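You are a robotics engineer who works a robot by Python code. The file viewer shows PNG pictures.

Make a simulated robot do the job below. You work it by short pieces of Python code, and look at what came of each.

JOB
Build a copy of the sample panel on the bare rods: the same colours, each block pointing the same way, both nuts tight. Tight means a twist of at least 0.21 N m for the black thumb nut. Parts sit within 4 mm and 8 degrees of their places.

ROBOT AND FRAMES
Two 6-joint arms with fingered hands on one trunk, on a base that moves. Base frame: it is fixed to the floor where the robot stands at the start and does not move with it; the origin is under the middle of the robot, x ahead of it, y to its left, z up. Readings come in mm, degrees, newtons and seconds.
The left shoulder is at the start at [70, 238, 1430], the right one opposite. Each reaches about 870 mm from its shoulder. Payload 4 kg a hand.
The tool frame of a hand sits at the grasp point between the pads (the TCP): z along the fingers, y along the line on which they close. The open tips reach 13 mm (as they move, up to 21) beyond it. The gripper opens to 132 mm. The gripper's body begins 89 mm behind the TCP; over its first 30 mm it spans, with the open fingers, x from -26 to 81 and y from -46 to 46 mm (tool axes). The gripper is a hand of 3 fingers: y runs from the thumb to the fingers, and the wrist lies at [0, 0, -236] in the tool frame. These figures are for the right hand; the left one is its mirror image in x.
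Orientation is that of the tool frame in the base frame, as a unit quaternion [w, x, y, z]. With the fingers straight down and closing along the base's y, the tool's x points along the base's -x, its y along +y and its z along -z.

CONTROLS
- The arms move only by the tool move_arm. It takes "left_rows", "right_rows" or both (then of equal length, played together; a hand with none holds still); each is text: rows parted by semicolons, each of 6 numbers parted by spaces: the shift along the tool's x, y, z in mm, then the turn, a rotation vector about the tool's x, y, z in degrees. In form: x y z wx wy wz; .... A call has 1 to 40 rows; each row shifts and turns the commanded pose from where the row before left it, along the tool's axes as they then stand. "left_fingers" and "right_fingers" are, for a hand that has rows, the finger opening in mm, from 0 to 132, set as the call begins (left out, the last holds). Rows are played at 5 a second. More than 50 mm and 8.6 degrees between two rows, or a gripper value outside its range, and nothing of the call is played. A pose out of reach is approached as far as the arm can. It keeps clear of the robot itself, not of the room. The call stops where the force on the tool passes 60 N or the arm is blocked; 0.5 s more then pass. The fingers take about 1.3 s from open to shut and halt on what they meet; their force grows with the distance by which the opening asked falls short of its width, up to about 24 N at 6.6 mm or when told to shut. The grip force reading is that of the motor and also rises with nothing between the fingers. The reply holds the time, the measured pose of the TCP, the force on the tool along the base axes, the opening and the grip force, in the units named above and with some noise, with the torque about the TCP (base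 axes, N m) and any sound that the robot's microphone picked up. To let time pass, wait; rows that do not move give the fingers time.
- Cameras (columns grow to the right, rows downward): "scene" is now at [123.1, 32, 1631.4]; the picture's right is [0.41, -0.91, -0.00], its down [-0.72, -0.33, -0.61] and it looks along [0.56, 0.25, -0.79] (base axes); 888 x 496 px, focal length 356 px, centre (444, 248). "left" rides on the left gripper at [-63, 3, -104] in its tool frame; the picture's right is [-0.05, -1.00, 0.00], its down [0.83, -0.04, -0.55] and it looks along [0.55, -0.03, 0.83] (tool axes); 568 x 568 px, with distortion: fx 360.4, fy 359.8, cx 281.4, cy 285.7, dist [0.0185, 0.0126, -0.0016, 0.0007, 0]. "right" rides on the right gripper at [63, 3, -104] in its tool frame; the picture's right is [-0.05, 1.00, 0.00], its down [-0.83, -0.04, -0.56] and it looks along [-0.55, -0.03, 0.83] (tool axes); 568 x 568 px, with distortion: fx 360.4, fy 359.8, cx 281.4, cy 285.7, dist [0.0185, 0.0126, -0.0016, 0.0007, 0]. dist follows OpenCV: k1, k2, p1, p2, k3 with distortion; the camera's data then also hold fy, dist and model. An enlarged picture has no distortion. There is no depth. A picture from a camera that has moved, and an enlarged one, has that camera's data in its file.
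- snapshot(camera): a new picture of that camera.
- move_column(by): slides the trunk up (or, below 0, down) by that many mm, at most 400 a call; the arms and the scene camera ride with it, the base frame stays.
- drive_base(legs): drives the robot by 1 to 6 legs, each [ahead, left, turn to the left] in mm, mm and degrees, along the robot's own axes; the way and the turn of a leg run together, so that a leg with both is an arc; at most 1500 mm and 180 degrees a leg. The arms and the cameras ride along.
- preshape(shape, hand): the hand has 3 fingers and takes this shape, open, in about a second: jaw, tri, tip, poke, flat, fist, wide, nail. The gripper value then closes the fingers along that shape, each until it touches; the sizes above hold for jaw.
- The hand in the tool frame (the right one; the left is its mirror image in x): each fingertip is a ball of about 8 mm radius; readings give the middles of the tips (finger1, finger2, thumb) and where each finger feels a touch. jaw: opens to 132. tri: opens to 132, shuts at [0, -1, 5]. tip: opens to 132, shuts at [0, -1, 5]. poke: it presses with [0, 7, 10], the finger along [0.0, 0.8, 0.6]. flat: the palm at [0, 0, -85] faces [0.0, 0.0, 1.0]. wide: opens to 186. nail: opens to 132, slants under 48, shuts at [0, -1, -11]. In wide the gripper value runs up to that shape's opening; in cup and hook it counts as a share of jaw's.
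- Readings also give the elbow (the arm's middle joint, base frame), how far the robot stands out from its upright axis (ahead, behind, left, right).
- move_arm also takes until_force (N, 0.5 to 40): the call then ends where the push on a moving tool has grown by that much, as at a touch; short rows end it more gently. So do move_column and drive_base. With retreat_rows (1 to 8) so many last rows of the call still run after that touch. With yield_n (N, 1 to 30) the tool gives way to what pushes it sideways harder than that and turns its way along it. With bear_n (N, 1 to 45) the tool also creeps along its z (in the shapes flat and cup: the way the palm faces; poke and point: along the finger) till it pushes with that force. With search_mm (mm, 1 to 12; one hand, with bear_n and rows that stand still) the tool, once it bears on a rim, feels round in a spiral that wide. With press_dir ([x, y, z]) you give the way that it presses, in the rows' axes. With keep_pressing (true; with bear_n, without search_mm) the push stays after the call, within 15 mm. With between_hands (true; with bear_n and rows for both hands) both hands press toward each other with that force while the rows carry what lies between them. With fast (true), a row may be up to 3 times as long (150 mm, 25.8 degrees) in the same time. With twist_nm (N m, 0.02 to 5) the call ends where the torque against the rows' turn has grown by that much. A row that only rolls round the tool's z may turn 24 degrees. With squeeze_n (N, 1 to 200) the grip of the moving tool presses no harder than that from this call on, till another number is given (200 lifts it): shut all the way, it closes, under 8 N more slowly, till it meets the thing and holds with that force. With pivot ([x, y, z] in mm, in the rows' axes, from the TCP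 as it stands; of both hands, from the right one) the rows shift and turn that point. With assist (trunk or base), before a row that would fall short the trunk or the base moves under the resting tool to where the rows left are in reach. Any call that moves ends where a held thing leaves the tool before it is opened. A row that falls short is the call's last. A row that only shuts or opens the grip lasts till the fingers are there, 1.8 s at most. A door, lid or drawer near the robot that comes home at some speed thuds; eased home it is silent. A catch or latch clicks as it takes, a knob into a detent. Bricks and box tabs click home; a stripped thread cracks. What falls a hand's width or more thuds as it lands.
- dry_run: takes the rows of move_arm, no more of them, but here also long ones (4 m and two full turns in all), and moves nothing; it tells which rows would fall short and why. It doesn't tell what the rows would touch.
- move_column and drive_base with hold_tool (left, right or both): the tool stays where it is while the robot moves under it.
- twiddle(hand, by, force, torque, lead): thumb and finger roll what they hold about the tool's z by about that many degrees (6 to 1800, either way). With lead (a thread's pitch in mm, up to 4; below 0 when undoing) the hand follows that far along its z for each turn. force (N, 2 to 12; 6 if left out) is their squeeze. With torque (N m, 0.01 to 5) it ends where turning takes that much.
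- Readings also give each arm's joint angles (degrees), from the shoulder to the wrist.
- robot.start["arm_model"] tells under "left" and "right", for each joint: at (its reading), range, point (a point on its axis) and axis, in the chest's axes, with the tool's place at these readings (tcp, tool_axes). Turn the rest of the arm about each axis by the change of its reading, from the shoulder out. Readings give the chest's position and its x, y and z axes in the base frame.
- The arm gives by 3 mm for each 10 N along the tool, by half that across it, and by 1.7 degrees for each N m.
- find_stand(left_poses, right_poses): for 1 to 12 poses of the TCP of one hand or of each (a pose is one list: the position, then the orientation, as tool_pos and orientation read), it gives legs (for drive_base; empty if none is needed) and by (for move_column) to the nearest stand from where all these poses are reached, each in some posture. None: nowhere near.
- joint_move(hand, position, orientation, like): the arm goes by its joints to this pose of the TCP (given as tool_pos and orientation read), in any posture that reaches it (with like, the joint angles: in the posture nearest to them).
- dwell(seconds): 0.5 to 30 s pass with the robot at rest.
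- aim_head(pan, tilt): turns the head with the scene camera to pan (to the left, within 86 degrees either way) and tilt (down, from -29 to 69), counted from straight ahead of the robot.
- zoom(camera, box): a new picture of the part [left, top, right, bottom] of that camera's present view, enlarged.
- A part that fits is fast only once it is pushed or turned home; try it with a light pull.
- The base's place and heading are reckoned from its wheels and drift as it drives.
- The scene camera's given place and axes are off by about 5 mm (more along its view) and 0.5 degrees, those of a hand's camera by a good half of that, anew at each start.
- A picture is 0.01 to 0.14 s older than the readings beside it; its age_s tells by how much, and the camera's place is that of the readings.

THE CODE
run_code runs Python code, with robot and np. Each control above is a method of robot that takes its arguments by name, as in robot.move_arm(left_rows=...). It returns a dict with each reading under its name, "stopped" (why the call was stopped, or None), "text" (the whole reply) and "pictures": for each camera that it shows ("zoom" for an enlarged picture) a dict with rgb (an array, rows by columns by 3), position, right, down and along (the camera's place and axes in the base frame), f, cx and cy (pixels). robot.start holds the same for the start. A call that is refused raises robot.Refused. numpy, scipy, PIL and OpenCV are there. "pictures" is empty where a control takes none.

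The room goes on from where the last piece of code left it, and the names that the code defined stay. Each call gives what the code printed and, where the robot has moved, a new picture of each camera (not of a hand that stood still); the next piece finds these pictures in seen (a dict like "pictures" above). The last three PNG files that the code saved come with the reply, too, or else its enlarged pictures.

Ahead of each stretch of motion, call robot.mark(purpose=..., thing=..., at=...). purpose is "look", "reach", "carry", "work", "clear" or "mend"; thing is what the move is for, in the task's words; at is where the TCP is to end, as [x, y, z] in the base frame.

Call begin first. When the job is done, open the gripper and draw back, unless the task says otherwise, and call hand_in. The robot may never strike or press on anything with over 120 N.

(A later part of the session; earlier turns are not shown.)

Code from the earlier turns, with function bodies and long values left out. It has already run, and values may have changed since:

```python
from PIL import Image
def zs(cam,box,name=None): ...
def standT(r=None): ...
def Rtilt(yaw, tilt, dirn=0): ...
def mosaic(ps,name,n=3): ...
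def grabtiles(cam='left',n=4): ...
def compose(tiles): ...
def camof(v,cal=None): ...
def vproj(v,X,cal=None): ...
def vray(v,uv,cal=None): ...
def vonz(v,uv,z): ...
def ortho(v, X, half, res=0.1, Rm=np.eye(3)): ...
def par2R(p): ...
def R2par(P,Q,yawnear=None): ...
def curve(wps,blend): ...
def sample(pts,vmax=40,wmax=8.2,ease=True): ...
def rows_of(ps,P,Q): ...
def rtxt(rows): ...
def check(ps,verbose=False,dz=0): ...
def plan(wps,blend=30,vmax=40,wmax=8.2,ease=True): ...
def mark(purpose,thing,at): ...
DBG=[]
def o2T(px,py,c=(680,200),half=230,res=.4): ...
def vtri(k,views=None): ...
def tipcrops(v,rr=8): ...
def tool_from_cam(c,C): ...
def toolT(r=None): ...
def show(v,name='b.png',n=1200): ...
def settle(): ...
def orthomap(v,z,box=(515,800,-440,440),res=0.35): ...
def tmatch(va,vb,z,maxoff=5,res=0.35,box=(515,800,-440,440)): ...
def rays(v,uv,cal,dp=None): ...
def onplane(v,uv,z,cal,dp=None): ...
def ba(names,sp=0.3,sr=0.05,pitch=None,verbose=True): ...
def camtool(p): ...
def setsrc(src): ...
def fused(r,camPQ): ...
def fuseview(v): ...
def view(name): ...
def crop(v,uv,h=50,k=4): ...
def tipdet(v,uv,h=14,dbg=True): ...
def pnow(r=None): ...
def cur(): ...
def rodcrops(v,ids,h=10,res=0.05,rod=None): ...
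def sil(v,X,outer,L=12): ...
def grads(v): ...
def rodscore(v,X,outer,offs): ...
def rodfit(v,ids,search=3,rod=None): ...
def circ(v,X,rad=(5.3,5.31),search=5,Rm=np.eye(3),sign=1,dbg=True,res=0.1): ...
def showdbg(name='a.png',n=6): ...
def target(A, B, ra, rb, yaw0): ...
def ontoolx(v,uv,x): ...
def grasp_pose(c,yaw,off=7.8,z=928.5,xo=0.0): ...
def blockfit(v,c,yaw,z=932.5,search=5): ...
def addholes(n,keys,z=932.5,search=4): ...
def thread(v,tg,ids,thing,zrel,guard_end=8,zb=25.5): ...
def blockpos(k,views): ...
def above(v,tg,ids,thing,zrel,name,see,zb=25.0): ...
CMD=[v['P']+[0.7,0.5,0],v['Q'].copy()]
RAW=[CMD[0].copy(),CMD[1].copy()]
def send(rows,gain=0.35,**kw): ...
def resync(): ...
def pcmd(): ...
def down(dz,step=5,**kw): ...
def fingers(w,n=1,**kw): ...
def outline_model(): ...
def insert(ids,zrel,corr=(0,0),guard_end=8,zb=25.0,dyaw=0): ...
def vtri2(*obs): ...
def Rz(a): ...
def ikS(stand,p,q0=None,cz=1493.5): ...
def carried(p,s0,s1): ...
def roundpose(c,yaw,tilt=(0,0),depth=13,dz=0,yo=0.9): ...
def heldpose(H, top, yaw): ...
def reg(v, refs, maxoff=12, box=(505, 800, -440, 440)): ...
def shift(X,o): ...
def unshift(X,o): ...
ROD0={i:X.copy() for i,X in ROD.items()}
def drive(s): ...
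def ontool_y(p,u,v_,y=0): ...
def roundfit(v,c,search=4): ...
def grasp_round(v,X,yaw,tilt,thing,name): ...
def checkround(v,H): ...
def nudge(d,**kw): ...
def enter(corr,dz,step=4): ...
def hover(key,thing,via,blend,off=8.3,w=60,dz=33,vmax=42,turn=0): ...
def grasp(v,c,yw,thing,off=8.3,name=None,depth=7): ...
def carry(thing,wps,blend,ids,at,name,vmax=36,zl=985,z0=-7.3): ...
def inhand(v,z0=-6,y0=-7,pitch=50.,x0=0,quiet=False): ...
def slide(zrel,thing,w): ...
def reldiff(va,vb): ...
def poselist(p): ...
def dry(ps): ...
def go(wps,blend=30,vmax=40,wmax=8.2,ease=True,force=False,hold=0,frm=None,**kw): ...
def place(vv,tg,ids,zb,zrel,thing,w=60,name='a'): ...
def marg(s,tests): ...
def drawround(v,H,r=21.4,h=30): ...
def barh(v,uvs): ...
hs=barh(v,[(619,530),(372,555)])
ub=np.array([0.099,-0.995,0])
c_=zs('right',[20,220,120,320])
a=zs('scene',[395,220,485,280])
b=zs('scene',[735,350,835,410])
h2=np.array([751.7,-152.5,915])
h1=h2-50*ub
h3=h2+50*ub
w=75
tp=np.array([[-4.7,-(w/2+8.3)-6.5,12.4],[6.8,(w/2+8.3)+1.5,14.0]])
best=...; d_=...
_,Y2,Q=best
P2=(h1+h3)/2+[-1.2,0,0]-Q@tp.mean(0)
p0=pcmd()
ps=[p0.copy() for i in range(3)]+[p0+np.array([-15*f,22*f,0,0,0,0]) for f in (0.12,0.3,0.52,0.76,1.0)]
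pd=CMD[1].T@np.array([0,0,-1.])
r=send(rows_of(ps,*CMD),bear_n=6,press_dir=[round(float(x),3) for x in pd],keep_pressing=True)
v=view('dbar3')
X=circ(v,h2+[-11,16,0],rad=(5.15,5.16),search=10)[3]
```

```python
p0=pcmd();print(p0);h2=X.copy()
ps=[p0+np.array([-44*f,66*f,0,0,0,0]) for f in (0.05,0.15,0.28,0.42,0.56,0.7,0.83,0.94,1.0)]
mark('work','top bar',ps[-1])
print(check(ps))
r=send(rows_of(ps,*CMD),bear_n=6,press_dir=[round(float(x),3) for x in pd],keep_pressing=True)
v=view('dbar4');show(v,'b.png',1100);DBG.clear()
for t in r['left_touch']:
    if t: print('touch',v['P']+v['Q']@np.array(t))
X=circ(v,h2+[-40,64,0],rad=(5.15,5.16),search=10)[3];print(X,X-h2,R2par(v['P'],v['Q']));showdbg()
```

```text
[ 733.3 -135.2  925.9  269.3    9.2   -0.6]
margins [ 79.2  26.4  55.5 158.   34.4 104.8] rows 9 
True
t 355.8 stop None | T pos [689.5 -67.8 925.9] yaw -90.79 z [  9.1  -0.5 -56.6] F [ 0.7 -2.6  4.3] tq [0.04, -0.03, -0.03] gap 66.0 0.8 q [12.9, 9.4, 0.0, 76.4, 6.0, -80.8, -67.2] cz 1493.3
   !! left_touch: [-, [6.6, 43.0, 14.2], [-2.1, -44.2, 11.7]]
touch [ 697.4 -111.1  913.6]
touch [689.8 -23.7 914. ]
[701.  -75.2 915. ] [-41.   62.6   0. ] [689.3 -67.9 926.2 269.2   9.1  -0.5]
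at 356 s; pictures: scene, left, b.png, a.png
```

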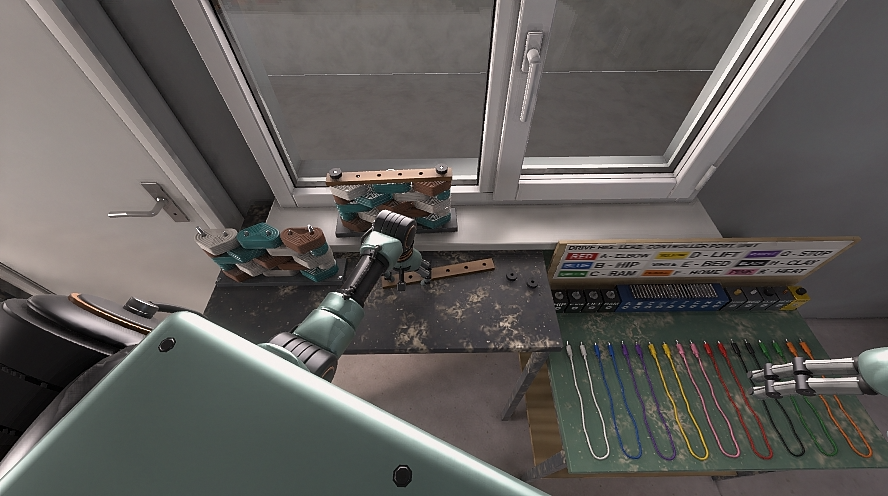

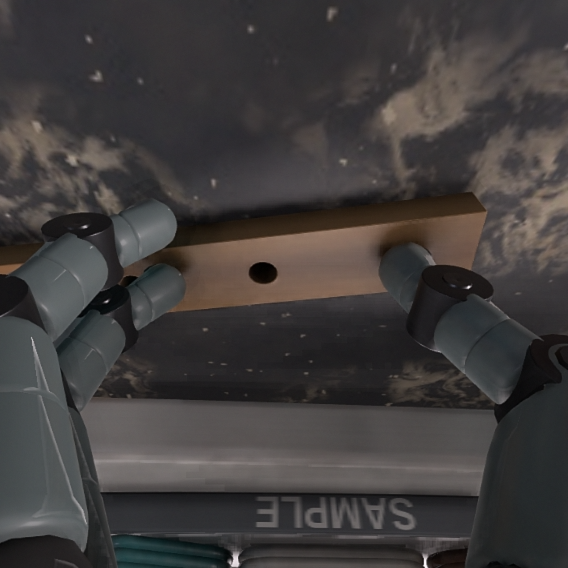

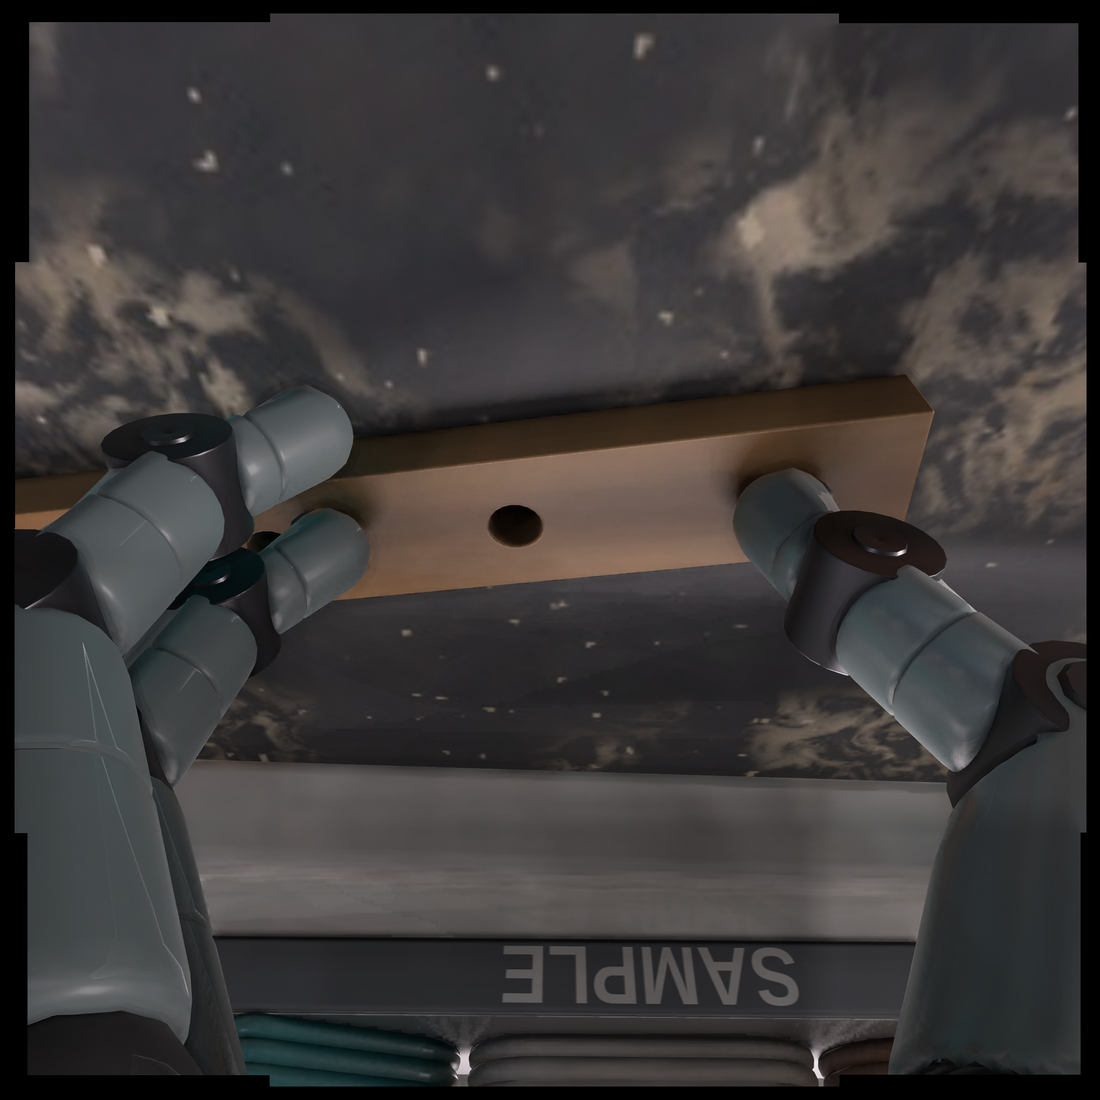

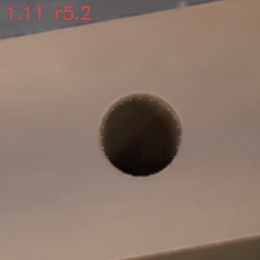

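```python
k=2040/1100
e1=vonz(v,np.array([933,411])*k,915);e2=vonz(v,np.array([350,478])*k,915);ub=(e2-e1)/np.linalg.norm(e2-e1);sk=np.degrees(np.arctan2(ub[0],-ub[1]));print(e1,e2,sk)
for z in (901,902,903): print(z,vonz(v,np.array([905,376])*k,z))
h2=X.copy();G=h2+62*ub;print(G)
p0=pcmd();mark('reach','top bar',[G[0],G[1],916.5])
yw=180+sk
r=go([[p0[0],p0[1],946,p0[3]-4,7,0],[G[0],G[1],942,yw,-1.2,0]],blend=8,vmax=14,left_fingers=46)
v=view('pbar2');show(v,'b.png',1100);DBG.clear()
hs={}
for i in range(1,6):
    X=circ(v,h2+50*(i-1)*ub,rad=(5.15,5.16),search=5)[3];hs[i+1]=X;print(i+1,X,X-(h2+50*(i-1)*ub))
showdbg();print(R2par(v['P'],v['Q']))
```

```text
[672.4  -4.7 915. ] [ 690.8 -105.8  915. ] 10.288597990038074
901 [673.5  -3.8 901. ]
902 [672.9  -4.4 902. ]
903 [672.4  -4.9 903. ]
[ 712.1 -136.3  915. ]
margins [ 79.7  26.7  50.7 157.3  27.9  25.5] rows 12 
t 356.8 stop stopped in row 3 (left hand): the held thing left the tool; the commanded pose is now the measured one | T pos [688.9 -64.6 930.4] yaw -92.84 z [  7.8   0.1 -56.8] F [-0.1 -0.1 -0.6] tq [-0.02, -0.02, 0.0] gap 36.4 16.9 q [13.5, 9.5, 0.0, 76.7, 6.0, -83.1, -69.3] cz 1493.2
2 [700.4 -73.3 915. ] [-0.6  2.   0. ]
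3 [ 712.6 -120.6  915. ] [2.7 3.8 0. ]
4 [ 717.3 -176.4  915. ] [-1.6 -2.8  0. ]
5 [ 733.1 -217.5  915. ] [5.3 5.3 0. ]
6 [ 742.  -266.7  915. ] [5.3 5.3 0. ]
[688.5 -66.1 931.5 267.1   7.9   0.1]
at 357 s; pictures: scene, left, b.png, a.png
```

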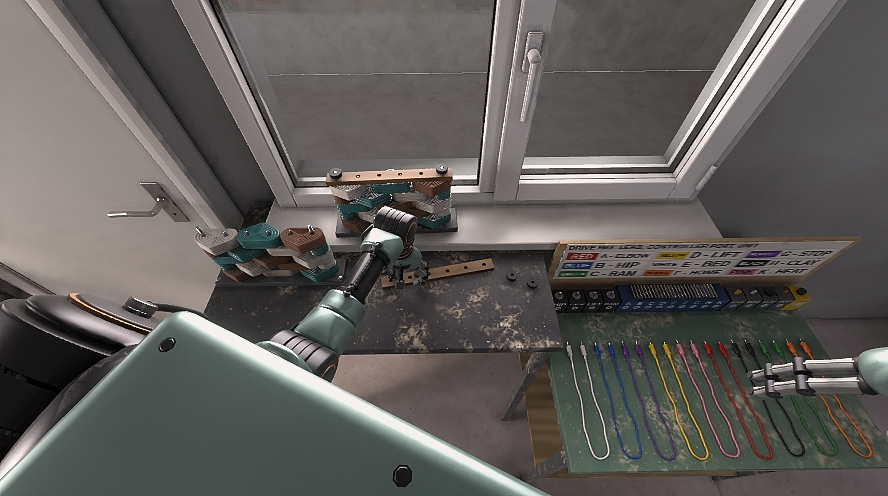

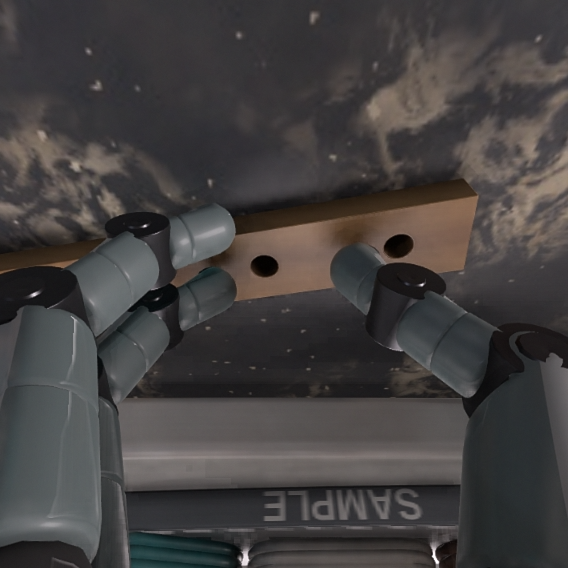

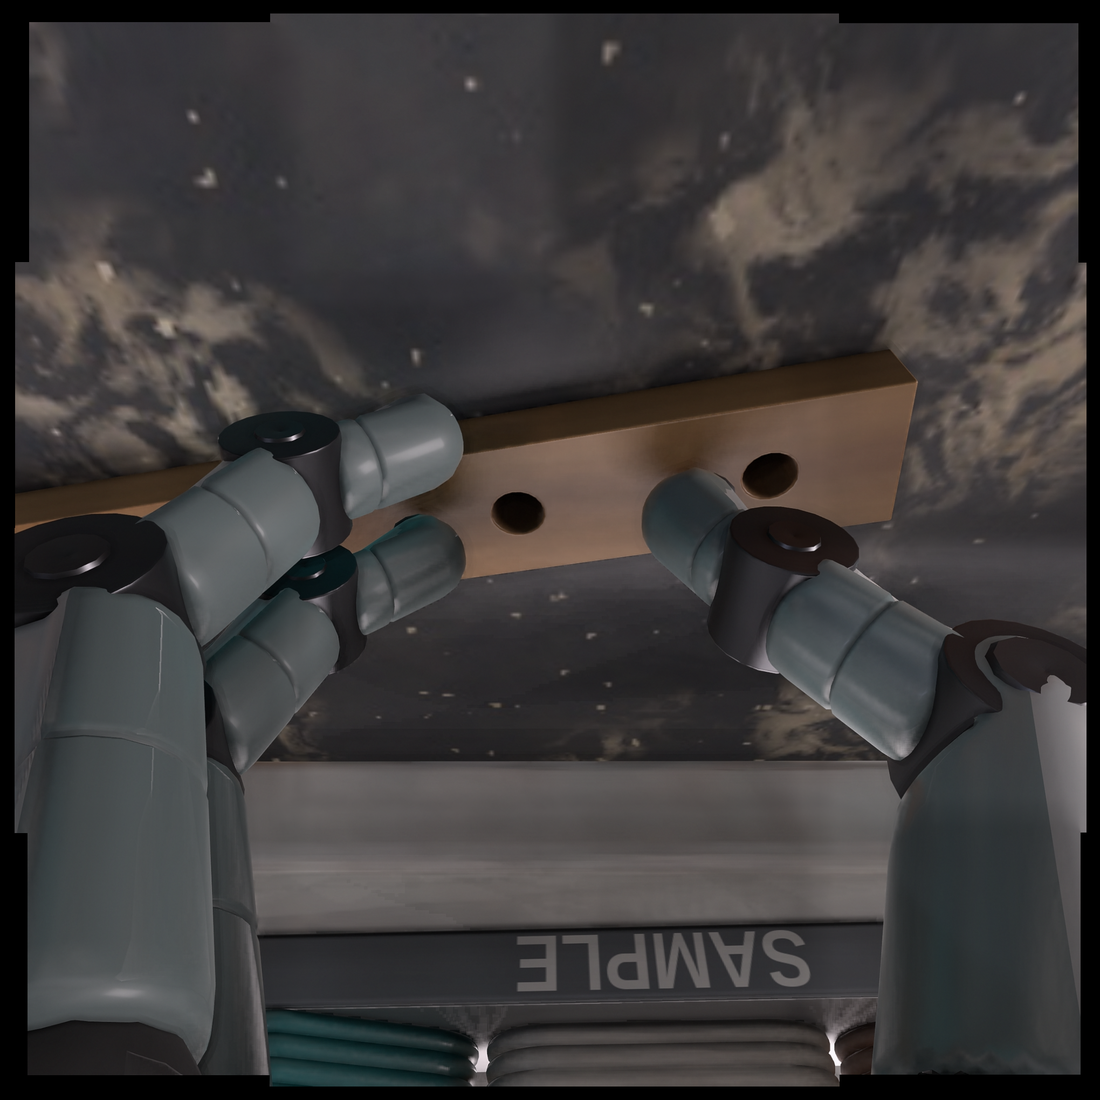

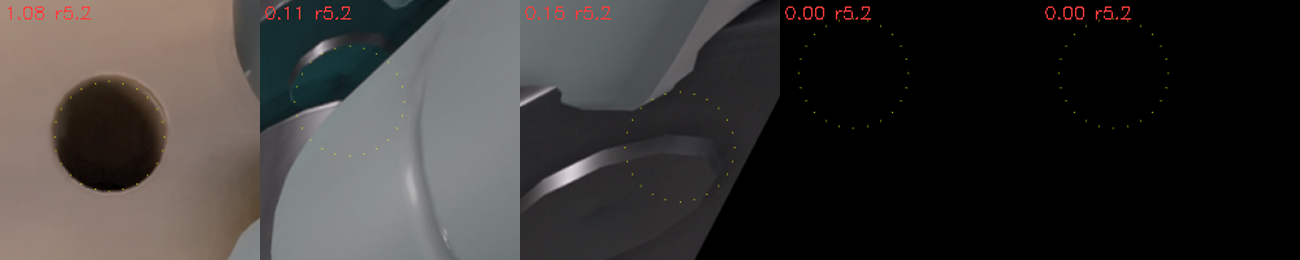

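```python
h2=hs[2].copy();G=h2+62*ub;print(G)
p0=pcmd();mark('reach','top bar',[G[0],G[1],916.5])
r=go([[p0[0]+3,p0[1]-8,945,p0[3]-9,6,0],[G[0],G[1],942,yw,-1.2,0]],blend=8,vmax=14,left_fingers=47)
v=view('pbar2');show(v,'b.png',1100);DBG.clear()
hs={}
for i in range(1,6):
    X=circ(v,h2+50*(i-1)*ub,rad=(5.15,5.16),search=5)[3];hs[i+1]=X;print(i+1,X,X-(h2+50*(i-1)*ub))
showdbg();print(R2par(v['P'],v['Q']))
```

```text
[ 711.5 -134.3  915. ]
margins [ 80.8  26.9  51.4 157.7  27.8  25.5] rows 11 
   meas-cmd [ 1.5 -0.8  0.9] raw [ 1.5 -0.8  0.9] rot [-0.09, -0.2, 0.12]
t 360.4 stop None | T pos [ 713.2 -135.1  941.8] yaw -169.6 z [ -1.   -0.1 -57.3] F [ 0.3 -0.3 -0.7] tq [0.01, 0.03, 0.0] gap 46.4 0.0 q [31.0, 3.8, 0.0, 54.4, 3.7, -86.2, -146.3] cz 1493.3
2 [701.4 -74.4 915. ] [ 1.  -1.2  0. ]
3 [ 710.3 -123.6  915. ] [ 1.  -1.1  0. ]
4 [ 719.4 -172.8  915. ] [ 1.1 -1.1  0. ]
5 [ 728.4 -222.   915. ] [ 1.2 -1.1  0. ]
6 [ 737.5 -271.2  915. ] [ 1.4 -1.1  0. ]
[ 713.  -135.1  942.9  190.4   -1.    -0.1]
at 360 s; pictures: scene, left, b.png, a.png
```

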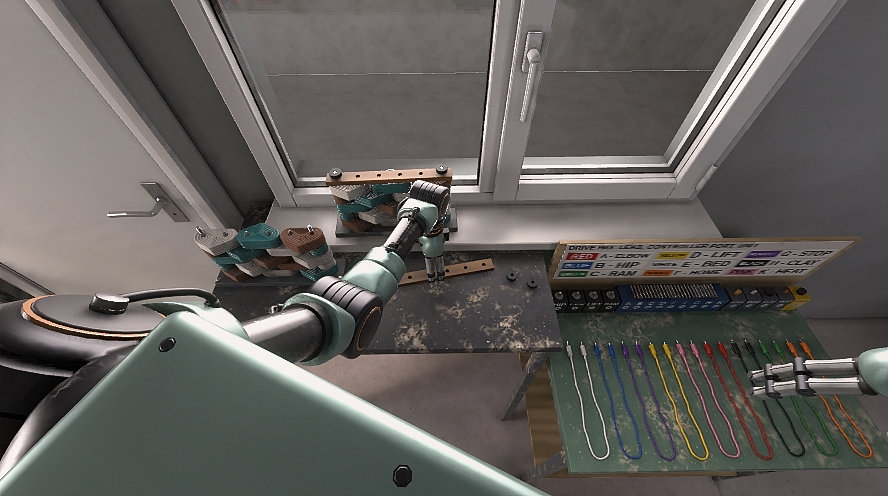

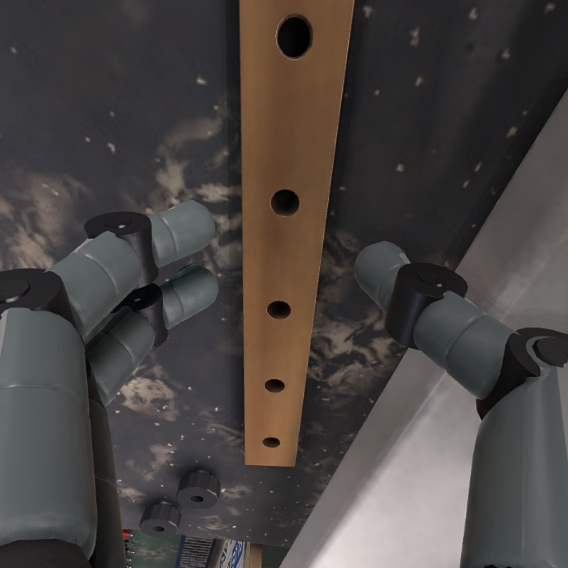

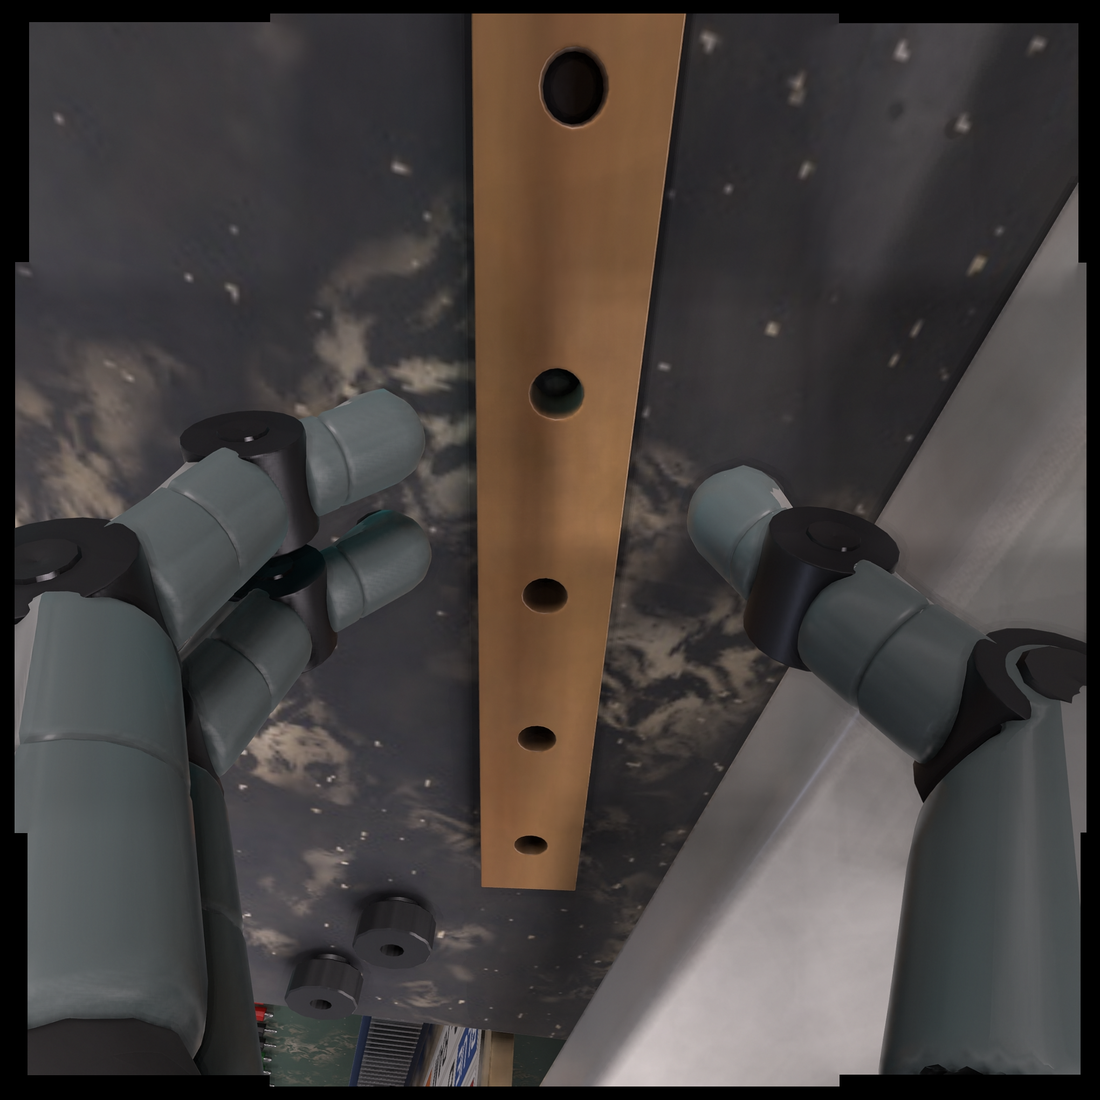

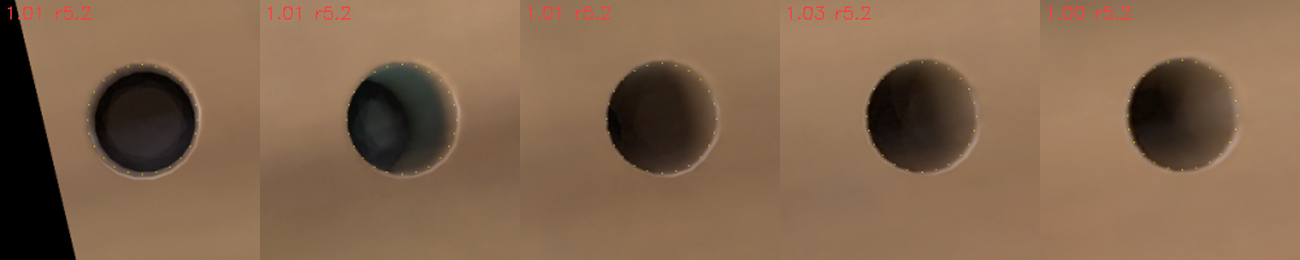

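```python
G=hs[2]+61*ub;CMD[0]=CMD[0]+0.4*(v['P']-CMD[0])
mark('reach','top bar',[G[0],G[1],916.5])
r=go([[G[0]-0.3,G[1],921,yw+0.1,-1.2,0]],vmax=11,until_force=4)
if not r['stopped']:
    r=down(7,step=1.5,until_force=2.5)
    print(pnow())
    r=fingers(20,1,squeeze_n=16)
    v=view('gbar');show(v,'b.png',1100);print(R2par(v['P'],v['Q']),r['left_fingertips'])
def barhand(v,z0=2.0,x2=-61.,y0=0.):
    Rm=v['Q']@np.diag([1,-1,-1.]);c,C=camof(v);ct=v['Q'].T@(c-v['P']);rays=[]
    for i in range(5):
        uv,s,_,_=circ(v,v['P']+v['Q']@np.array([x2+50*i,y0,z0]),rad=(5.15,5.16),Rm=Rm,search=6)
        d_=v['Q'].T@vray(v,uv)[1];rays.append(d_/d_[2])
    from scipy.optimize import least_squares
    def pts(p): 
        u_=np.array([1,p[3],p[4]]);u_/=np.linalg.norm(u_);return p[:3]+50*np.arange(-1,5)[:,None]*u_
    def res(p):
        X=pts(p)[1:]-ct;return ((X[:,:2]/X[:,2:]-np.array(rays)[:,:2])*100).ravel()
    s=least_squares(res,[x2,y0,z0,0,0]);P=pts(s.x)
    print('bar holes in hand: 1',P[0],'2',P[1],'6',P[5],'yaw %.2f pitch %.2f rms %.2f'%(np.degrees(s.x[3]),np.degrees(s.x[4]),np.sqrt(np.mean(s.fun**2))));return P
DBG.clear();HB=barhand(v);showdbg()
```

```text
margins [ 97.6  26.7  45.6 160.2  30.2  25.3] rows 3 
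   meas-cmd [-1.1  0.5 -0.7] raw [-0.2 -0.  -0.2] rot [-0.05, -0.07, -0.0]
t 361.6 stop None | T pos [ 711.2 -133.8  920.6] yaw -169.6 z [ -1.1  -0.1 -57.3] F [-0.2  0.5  0.5] tq [0.0, 0.0, 0.0] gap 46.4 0.0 q [31.9, 3.6, 0.0, 48.8, 3.6, -81.6, -146.5] cz 1493.3
t 363.4 stop stopped in row 5 (left hand): the force on the tool changed by as much as was asked; the commanded pose now lies on the row's line, as far along as the tool got | T pos [ 713.4 -134.3  915. ] yaw -169.6 z [ -0.8  -0.1 -57.3] F [-0.6 -0.1  1.1] tq [0.07, -0.07, -0.01] gap 46.0 0.0 q [32.3, 3.6, 0.0, 47.1, 3.6, -80.2, -146.6] cz 1493.4
   !! left_touch: [-, -, [0.5, -35.6, 13.7]]
[ 712.  -134.   915.7  190.4   -0.9   -0.1]
   meas-cmd [-0.8  0.5 -1. ] raw [-0.8  0.5 -1. ] rot [0.01, 0.05, 0.0]
t 364.4 stop None | T pos [ 712.3 -132.9  914.6] yaw -169.6 z [ -0.9  -0.2 -57.3] F [0.6 0.6 0. ] tq [0.04, -0.06, 0.02] gap 29.6 16.4 q [32.2, 3.6, 0.0, 47.2, 3.6, -80.2, -146.6] cz 1493.3
   !! left_touch: [[-11.6, 16.1, 4.4], [11.6, 16.3, 5.1], [-0.4, -17.1, 4.0]]
[ 711.1 -133.5  914.7  190.4   -0.9   -0.1] [[-12.5, 21.5, 5.5], [12.1, 20.7, 4.7], [0.1, -21.9, 3.0]]
bar holes in hand: 1 [-110.    -1.1    0.4] 2 [-60.   -0.9   0.2] 6 [140.   -0.1  -0.5] yaw 0.24 pitch -0.21 rms 0.05
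at 364 s; pictures: scene, left, b.png, a.png
```

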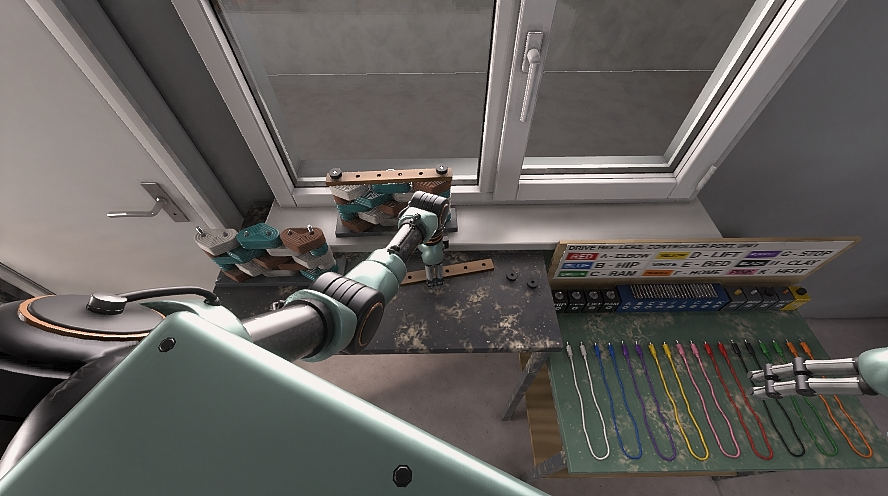

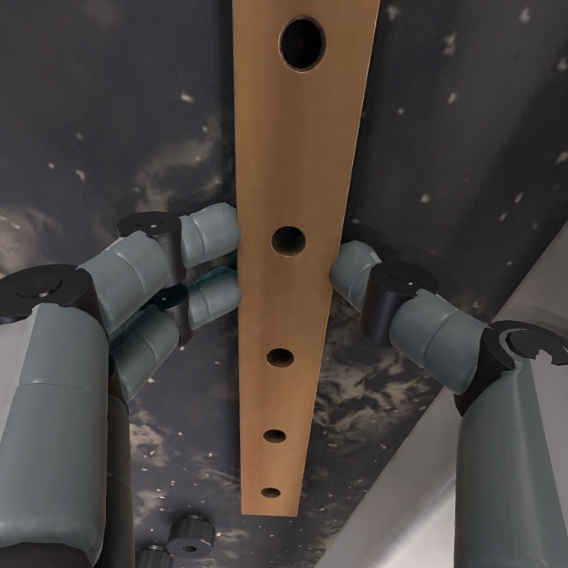

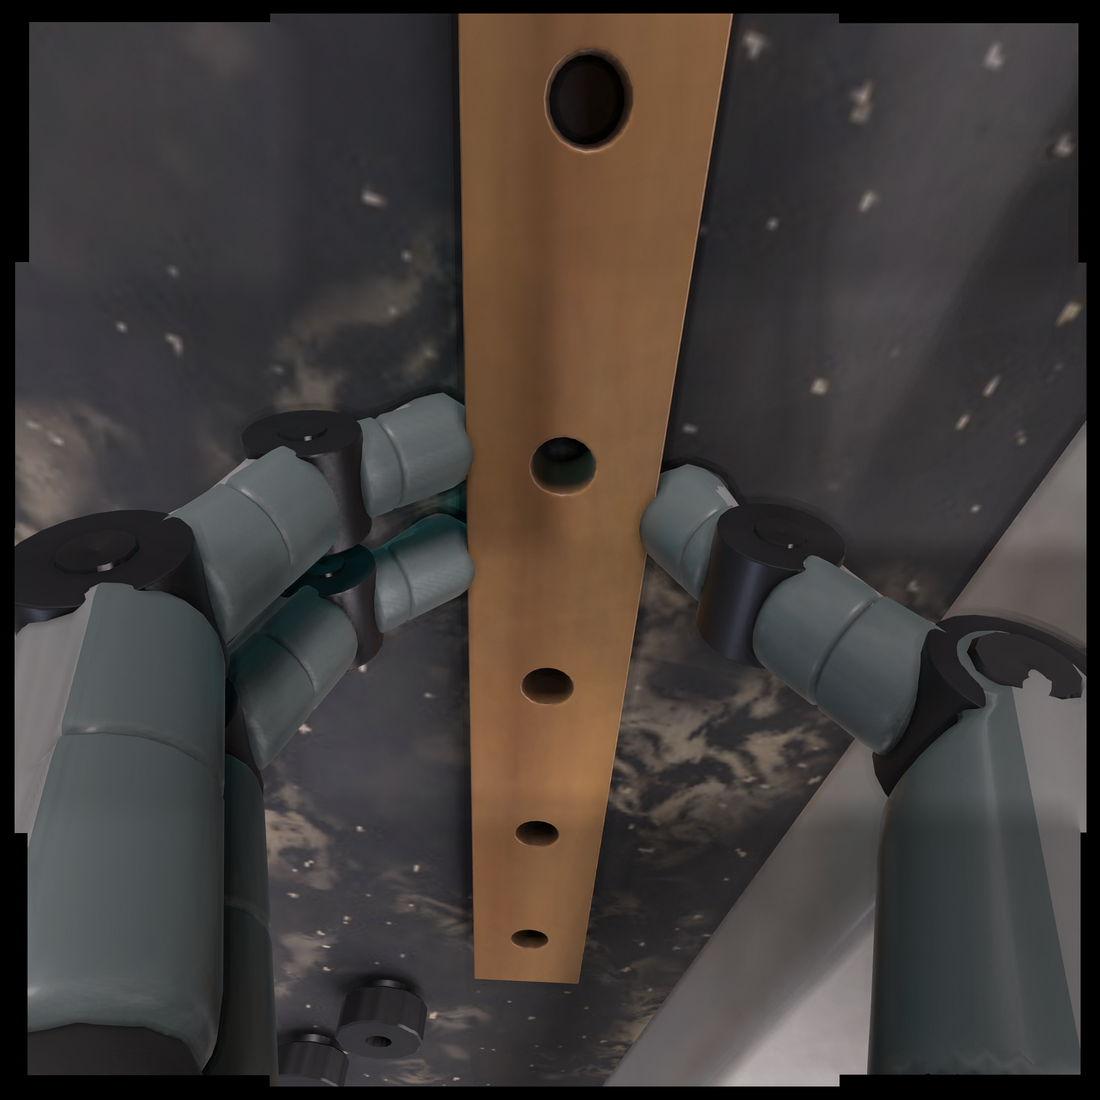

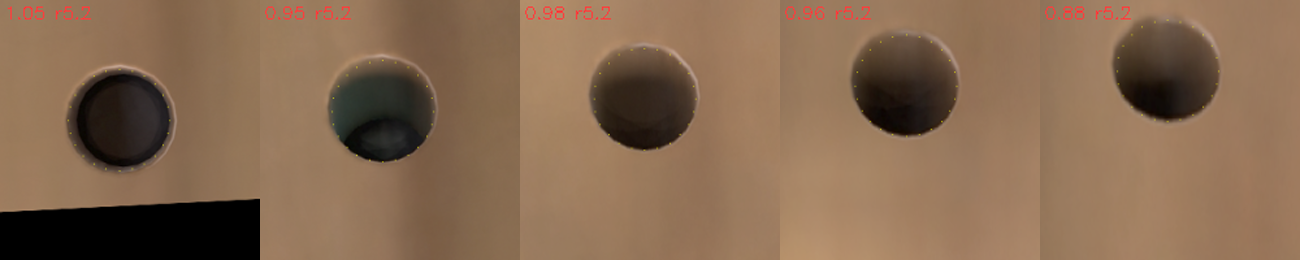

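```python
s=standT()
for p in ([700,-45,1130,180,-1,0],[705,100,1130,180,-1,0],[718,200,1130,180,-1,0],[726,278,1130,179.3,-1,0],[726,278,1081,179.3,-1,0]):
    q,e,el,wr=ikS(s,p);print(p,np.round(q).tolist(),round(e,1))
p0=pcmd();mark('carry','top bar',[726.5,278.5,1081.5])
r=go([[p0[0]-1,p0[1],950,p0[3]-1,-1,0],[703,-85,1080,182,-1,0],[703,-35,1130,179.5,-1,0]],blend=20,vmax=28)
v=view('hbar');show(v,'b.png',1100);DBG.clear();HB=barhand(v,0,-60,-0.7);showdbg();print(R2par(v['P'],v['Q']))
```

```text
[700, -45, 1130, 180, -1, 0] [26.0, 19.0, 94.0, 20.0, -121.0, -153.0] 0.0
[705, 100, 1130, 180, -1, 0] [14.0, 48.0, 95.0, 49.0, -108.0, -150.0] 0.0
[718, 200, 1130, 180, -1, 0] [6.0, 64.0, 86.0, 64.0, -95.0, -158.0] 0.0
[726, 278, 1130, 179.3, -1, 0] [2.0, 71.0, 75.0, 72.0, -88.0, -169.0] 0.0
[726, 278, 1081, 179.3, -1, 0] [4.0, 64.0, 70.0, 64.0, -87.0, -173.0] 0.0
    [ 703.   -62.7 1102.3  180.9   -1.     0. ] [  26.7   15.5   88.4   15.8 -116.  -153.8] 0.0
    [ 703.   -43.6 1121.4  179.9   -1.     0. ] [  26.6   19.2   91.1   20.  -118.5 -153.9] 0.0
    [ 703.   -35.  1130.   179.5   -1.     0. ] [  26.7   21.    92.2   22.  -119.5 -153.8] 0.0
margins [ 92.6  26.8  49.2 142.   -4.5  18.1] rows 10 BAD
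Traceback (most recent call last):
  File "code131", line 5, in <module>
    r=go([[p0[0]-1,p0[1],950,p0[3]-1,-1,0],[703,-85,1080,182,-1,0],[703,-35,1130,179.5,-1,0]],blend=20,vmax=28)
  File "code91", line 4, in go
    if not check(ps) and not force: raise RuntimeError('path out of limits')
                                    ^^^^^^^^^^^^^^^^^^^^^^^^^^^^^^^^^^^^^^^^
RuntimeError: path out of limits
at 364 s; pictures: none, as the robot has not moved
```

```python
p0=pcmd()
wps=[[p0[0]-1,p0[1],950,p0[3]-0.5,-1,0],[708,-62,1082,188,-1,0],[702,20,1110,185,-1,0],[698,105,1128,181,-1,0]]
ps=sample(curve([R2par(*CMD)]+wps,25),30,8.2,True)
for p in ps:
    Q=par2R(p);L=p[:3]+Q@[-135,-16,13]
    print(np.round(p[:4]).tolist(),'left-back-bottom corner',np.round(L).tolist(),np.round(ikS(standT(),p)[0]).tolist())
mark('carry','top bar',[726.5,278.5,1081.5])
r=go(wps,blend=25,vmax=30)
v=view('hbar');show(v,'b.png',1100);DBG.clear();HB=barhand(v,0,-60,-0.7);rf=rodfit(v,[6]);showdbg();print(R2par(v['P'],v['Q']))
o=reg(v,['v1','v2','v3','a3','h5'],12);v['off']=o.copy()
```

```text
[711.0, -134.0, 932.0, 190.0] left-back-bottom corner [703.0, 2.0, 919.0] [30.0, 3.0, 54.0, 3.0, -85.0, -146.0]
[711.0, -128.0, 961.0, 190.0] left-back-bottom corner [703.0, 8.0, 948.0] [28.0, 4.0, 62.0, 4.0, -91.0, -147.0]
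[710.0, -114.0, 987.0, 189.0] left-back-bottom corner [704.0, 22.0, 974.0] [27.0, 6.0, 69.0, 6.0, -96.0, -147.0]
[710.0, -100.0, 1013.0, 189.0] left-back-bottom corner [704.0, 36.0, 1000.0] [26.0, 8.0, 75.0, 8.0, -101.0, -147.0]
[709.0, -86.0, 1039.0, 189.0] left-back-bottom corner [704.0, 50.0, 1026.0] [25.0, 10.0, 80.0, 10.0, -106.0, -148.0]
[708.0, -71.0, 1065.0, 188.0] left-back-bottom corner [705.0, 65.0, 1052.0] [25.0, 13.0, 84.0, 13.0, -110.0, -147.0]
[707.0, -50.0, 1085.0, 188.0] left-back-bottom corner [705.0, 86.0, 1072.0] [24.0, 17.0, 88.0, 17.0, -113.0, -147.0]
[705.0, -22.0, 1096.0, 187.0] left-back-bottom corner [705.0, 114.0, 1083.0] [23.0, 22.0, 91.0, 23.0, -114.0, -147.0]
[703.0, 6.0, 1105.0, 186.0] left-back-bottom corner [706.0, 142.0, 1092.0] [21.0, 27.0, 93.0, 29.0, -115.0, -147.0]
[701.0, 34.0, 1113.0, 184.0] left-back-bottom corner [707.0, 170.0, 1100.0] [19.0, 33.0, 95.0, 35.0, -114.0, -147.0]
[700.0, 63.0, 1119.0, 183.0] left-back-bottom corner [709.0, 199.0, 1106.0] [16.0, 40.0, 96.0, 42.0, -111.0, -147.0]
[699.0, 92.0, 1125.0, 182.0] left-back-bottom corner [711.0, 227.0, 1112.0] [13.0, 47.0, 96.0, 48.0, -108.0, -148.0]
[698.0, 105.0, 1128.0, 181.0] left-back-bottom corner [711.0, 240.0, 1115.0] [12.0, 50.0, 96.0, 51.0, -107.0, -148.0]
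    [ 703.1    5.6 1105.   185.5   -1.     0. ] [  21.8   27.6   91.6   28.4 -114.1 -147.9] 0.0
margins [ 79.2  26.8  49.5 113.6   0.9  22.2] rows 13 
   meas-cmd [-0.5  1.2  2.4] raw [-0.6  1.2  2.3] rot [0.17, 0.31, 0.12]
t 368.2 stop None | T pos [ 697.9  105.4 1129.8] yaw -178.92 z [ -1.3   0.2 -57.3] F [ 0.1 -0.3 -1.4] tq [-0.01, 0.03, 0.0] gap 28.5 15.7 q [13.2, 49.1, 0.0, 95.1, 50.6, -107.6, -149.2] cz 1493.7
   !! left_touch: [[-11.2, 16.5, 5.3], [11.4, 15.7, 4.9], [0.0, -15.7, 4.7]]
bar holes in hand: 1 [-110.1   -1.1   -1. ] 2 [-60.1  -1.   -0.5] 6 [139.9  -0.4   1.5] yaw 0.17 pitch 0.57 rms 0.04
rod 6 [ 726.4  139.2 1098.3] d [0.45, 1.1] score 0.40
[ 697.5  106.2 1130.4  181.1   -1.3    0.2]
reg [3.7, -5.47, -0.54] n 79 of 83 sd [0.4 0.2] at [598.5  21.3]
at 368 s; pictures: scene, left, b.png, a.png
```

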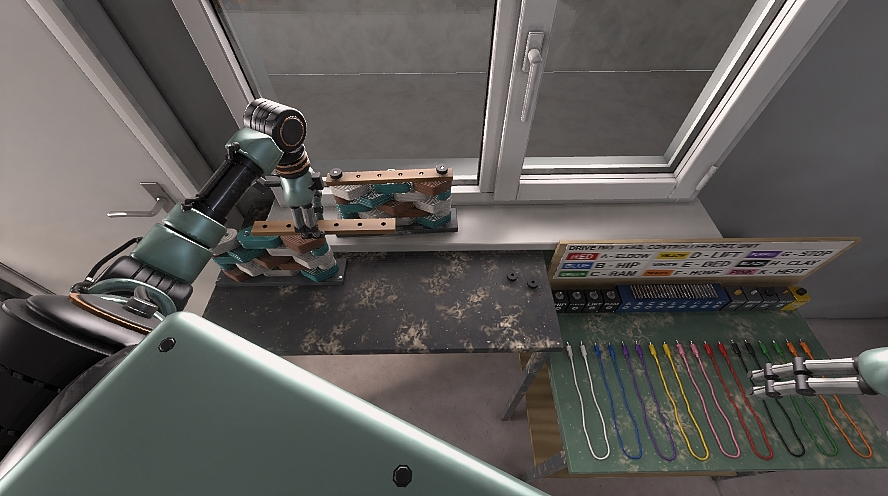

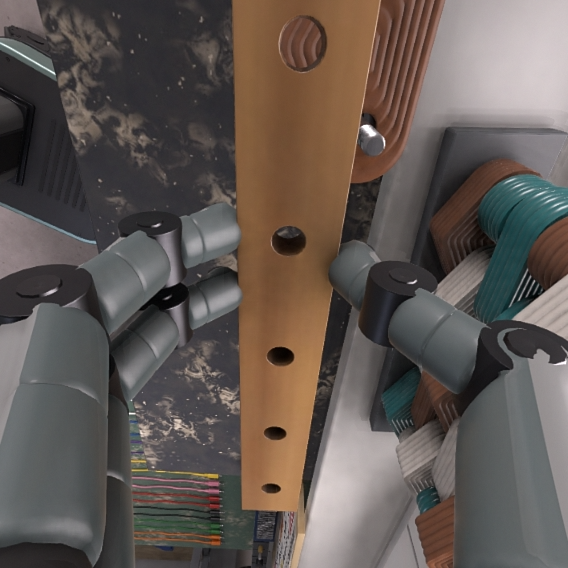

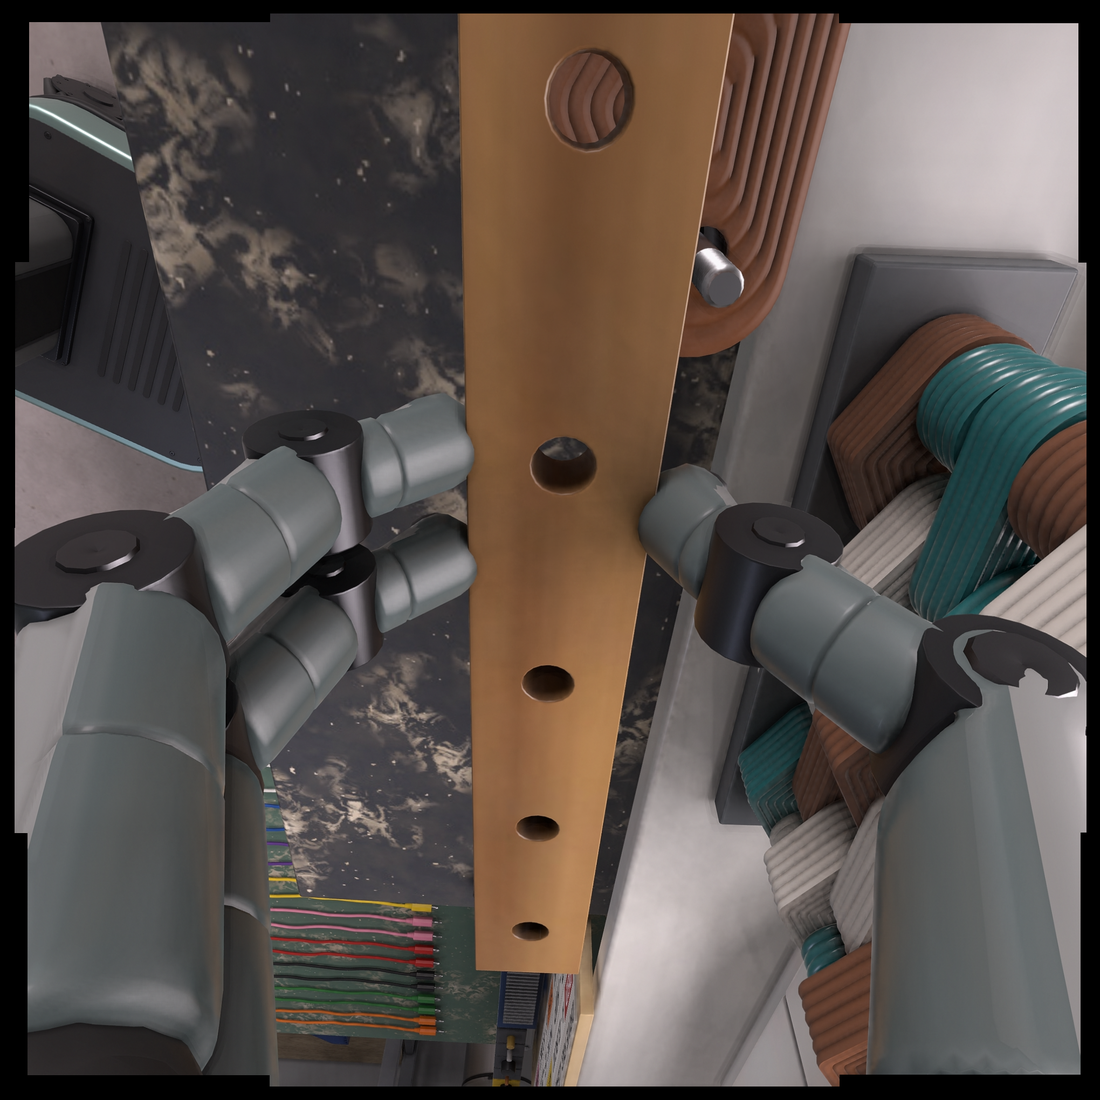

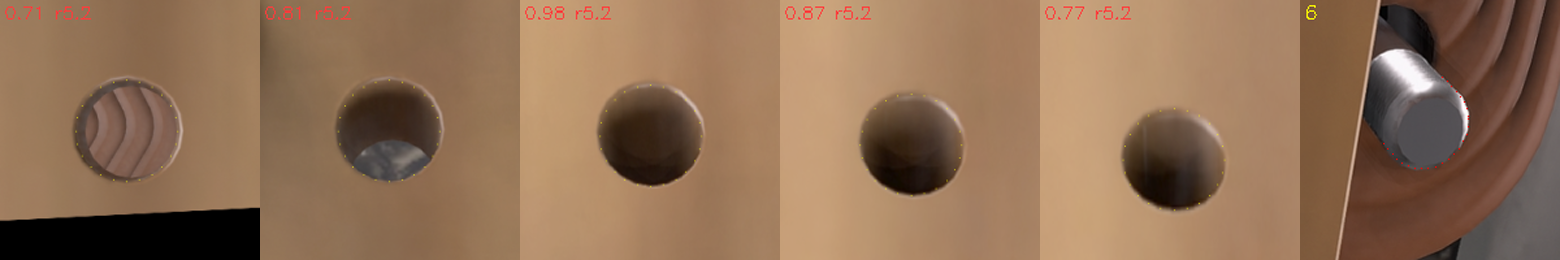

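```python
OFF=o.copy();ROD={i:shift(X,OFF) for i,X in ROD0.items()};print(ROD,rf[6]-ROD[6])
def barpose(HB,r1,r6,z,tx=-1.0):
    a=HB[5]-HB[0];a/=np.linalg.norm(a);yw=180.;ty=0.
    for it in range(6):
        Q=par2R([0,0,0,yw,tx,ty]);d_=Q@a;ty+=np.degrees(d_[2]);t_=r6-r1
        yw+=np.degrees(np.arctan2(t_[0],-t_[1])-np.arctan2(d_[0],-d_[1]))
    Q=par2R([0,0,0,yw,tx,ty]);P=(r1+r6)/2-Q@((HB[0]+HB[5])/2+[0,0,8]);return np.array([P[0],P[1],z,yw,tx,ty])
tg=barpose(HB,ROD[1]+[0,0.4,0],ROD[6]+[0,0.4,0],1121);print(tg,par2R(tg)@(HB[5]-HB[0]))
mark('carry','top bar',[tg[0],tg[1],1081.5])
r=go([[718,205,1129,tg[3],-1,tg[5]],list(tg)],blend=30,vmax=30)
v=view('abar');show(v,'b.png',1100);DBG.clear();HB=barhand(v,0,-60,-0.7);rf=rodfit(v,[2]);showdbg();print(R2par(v['P'],v['Q']))
o=reg(v,['v1','v2','v3','a3','h5'],12);v['off']=o.copy()
p=zs('left',[255,0,350,95],'c.png')
```

```text
{1: array([ 728.9,  388.5, 1098.3]), 2: array([ 728.4,  338.5, 1080.9]), 3: array([ 727.9,  288.5, 1080.9]), 4: array([ 727.5,  238.5, 1080.9]), 5: array([ 727. ,  188.5, 1080.9]), 6: array([ 726.5,  138.5, 1098.3])} [-0.1  0.6  0. ]
[ 727.2  278.9 1121.   179.6   -1.    -0.6] [  -2.4 -250.     0. ]
    [ 727.2  278.9 1121.   179.6   -1.    -0.6] [   6.4   67.3   71.6   67.2  -90.  -171.8] 0.0
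margins [72.1 74.4 50.5 96.8  9.7  0.2] rows 7 
   meas-cmd [ 2.3  0.  -2. ] raw [ 1.9  0.5 -1.1] rot [0.0, 0.06, 0.12]
t 370.5 stop None | T pos [ 730.4  278.1 1117.9] yaw 179.83 z [ -1.1  -0.5 -57.3] F [ 0.1 -0.3  0.4] tq [0.03, 0.0, 0.02] gap 28.5 16.5 q [7.2, 66.7, 0.0, 71.1, 66.4, -90.4, -172.1] cz 1493.7
   !! left_touch: [[-11.5, 15.9, 5.1], [12.4, 16.2, 4.9], [0.5, -15.6, 4.2]]
bar holes in hand: 1 [-110.7    3.1   -2. ] 2 [-60.7   2.2  -1.4] 6 [139.2  -1.4   1.3] yaw -1.03 pitch 0.76 rms 0.98
rod 2 [ 728.2  339.1 1080.9] d [-0.25, 0.6] score 0.32
[ 729.4  278.9 1119.   179.8   -1.1   -0.6]
reg [3.3, -4.48, -0.46] n 18 of 26 sd [0.4 0.3] at [619.8  79.9]
at 371 s; pictures: scene, left, b.png, a.png, c.png
```

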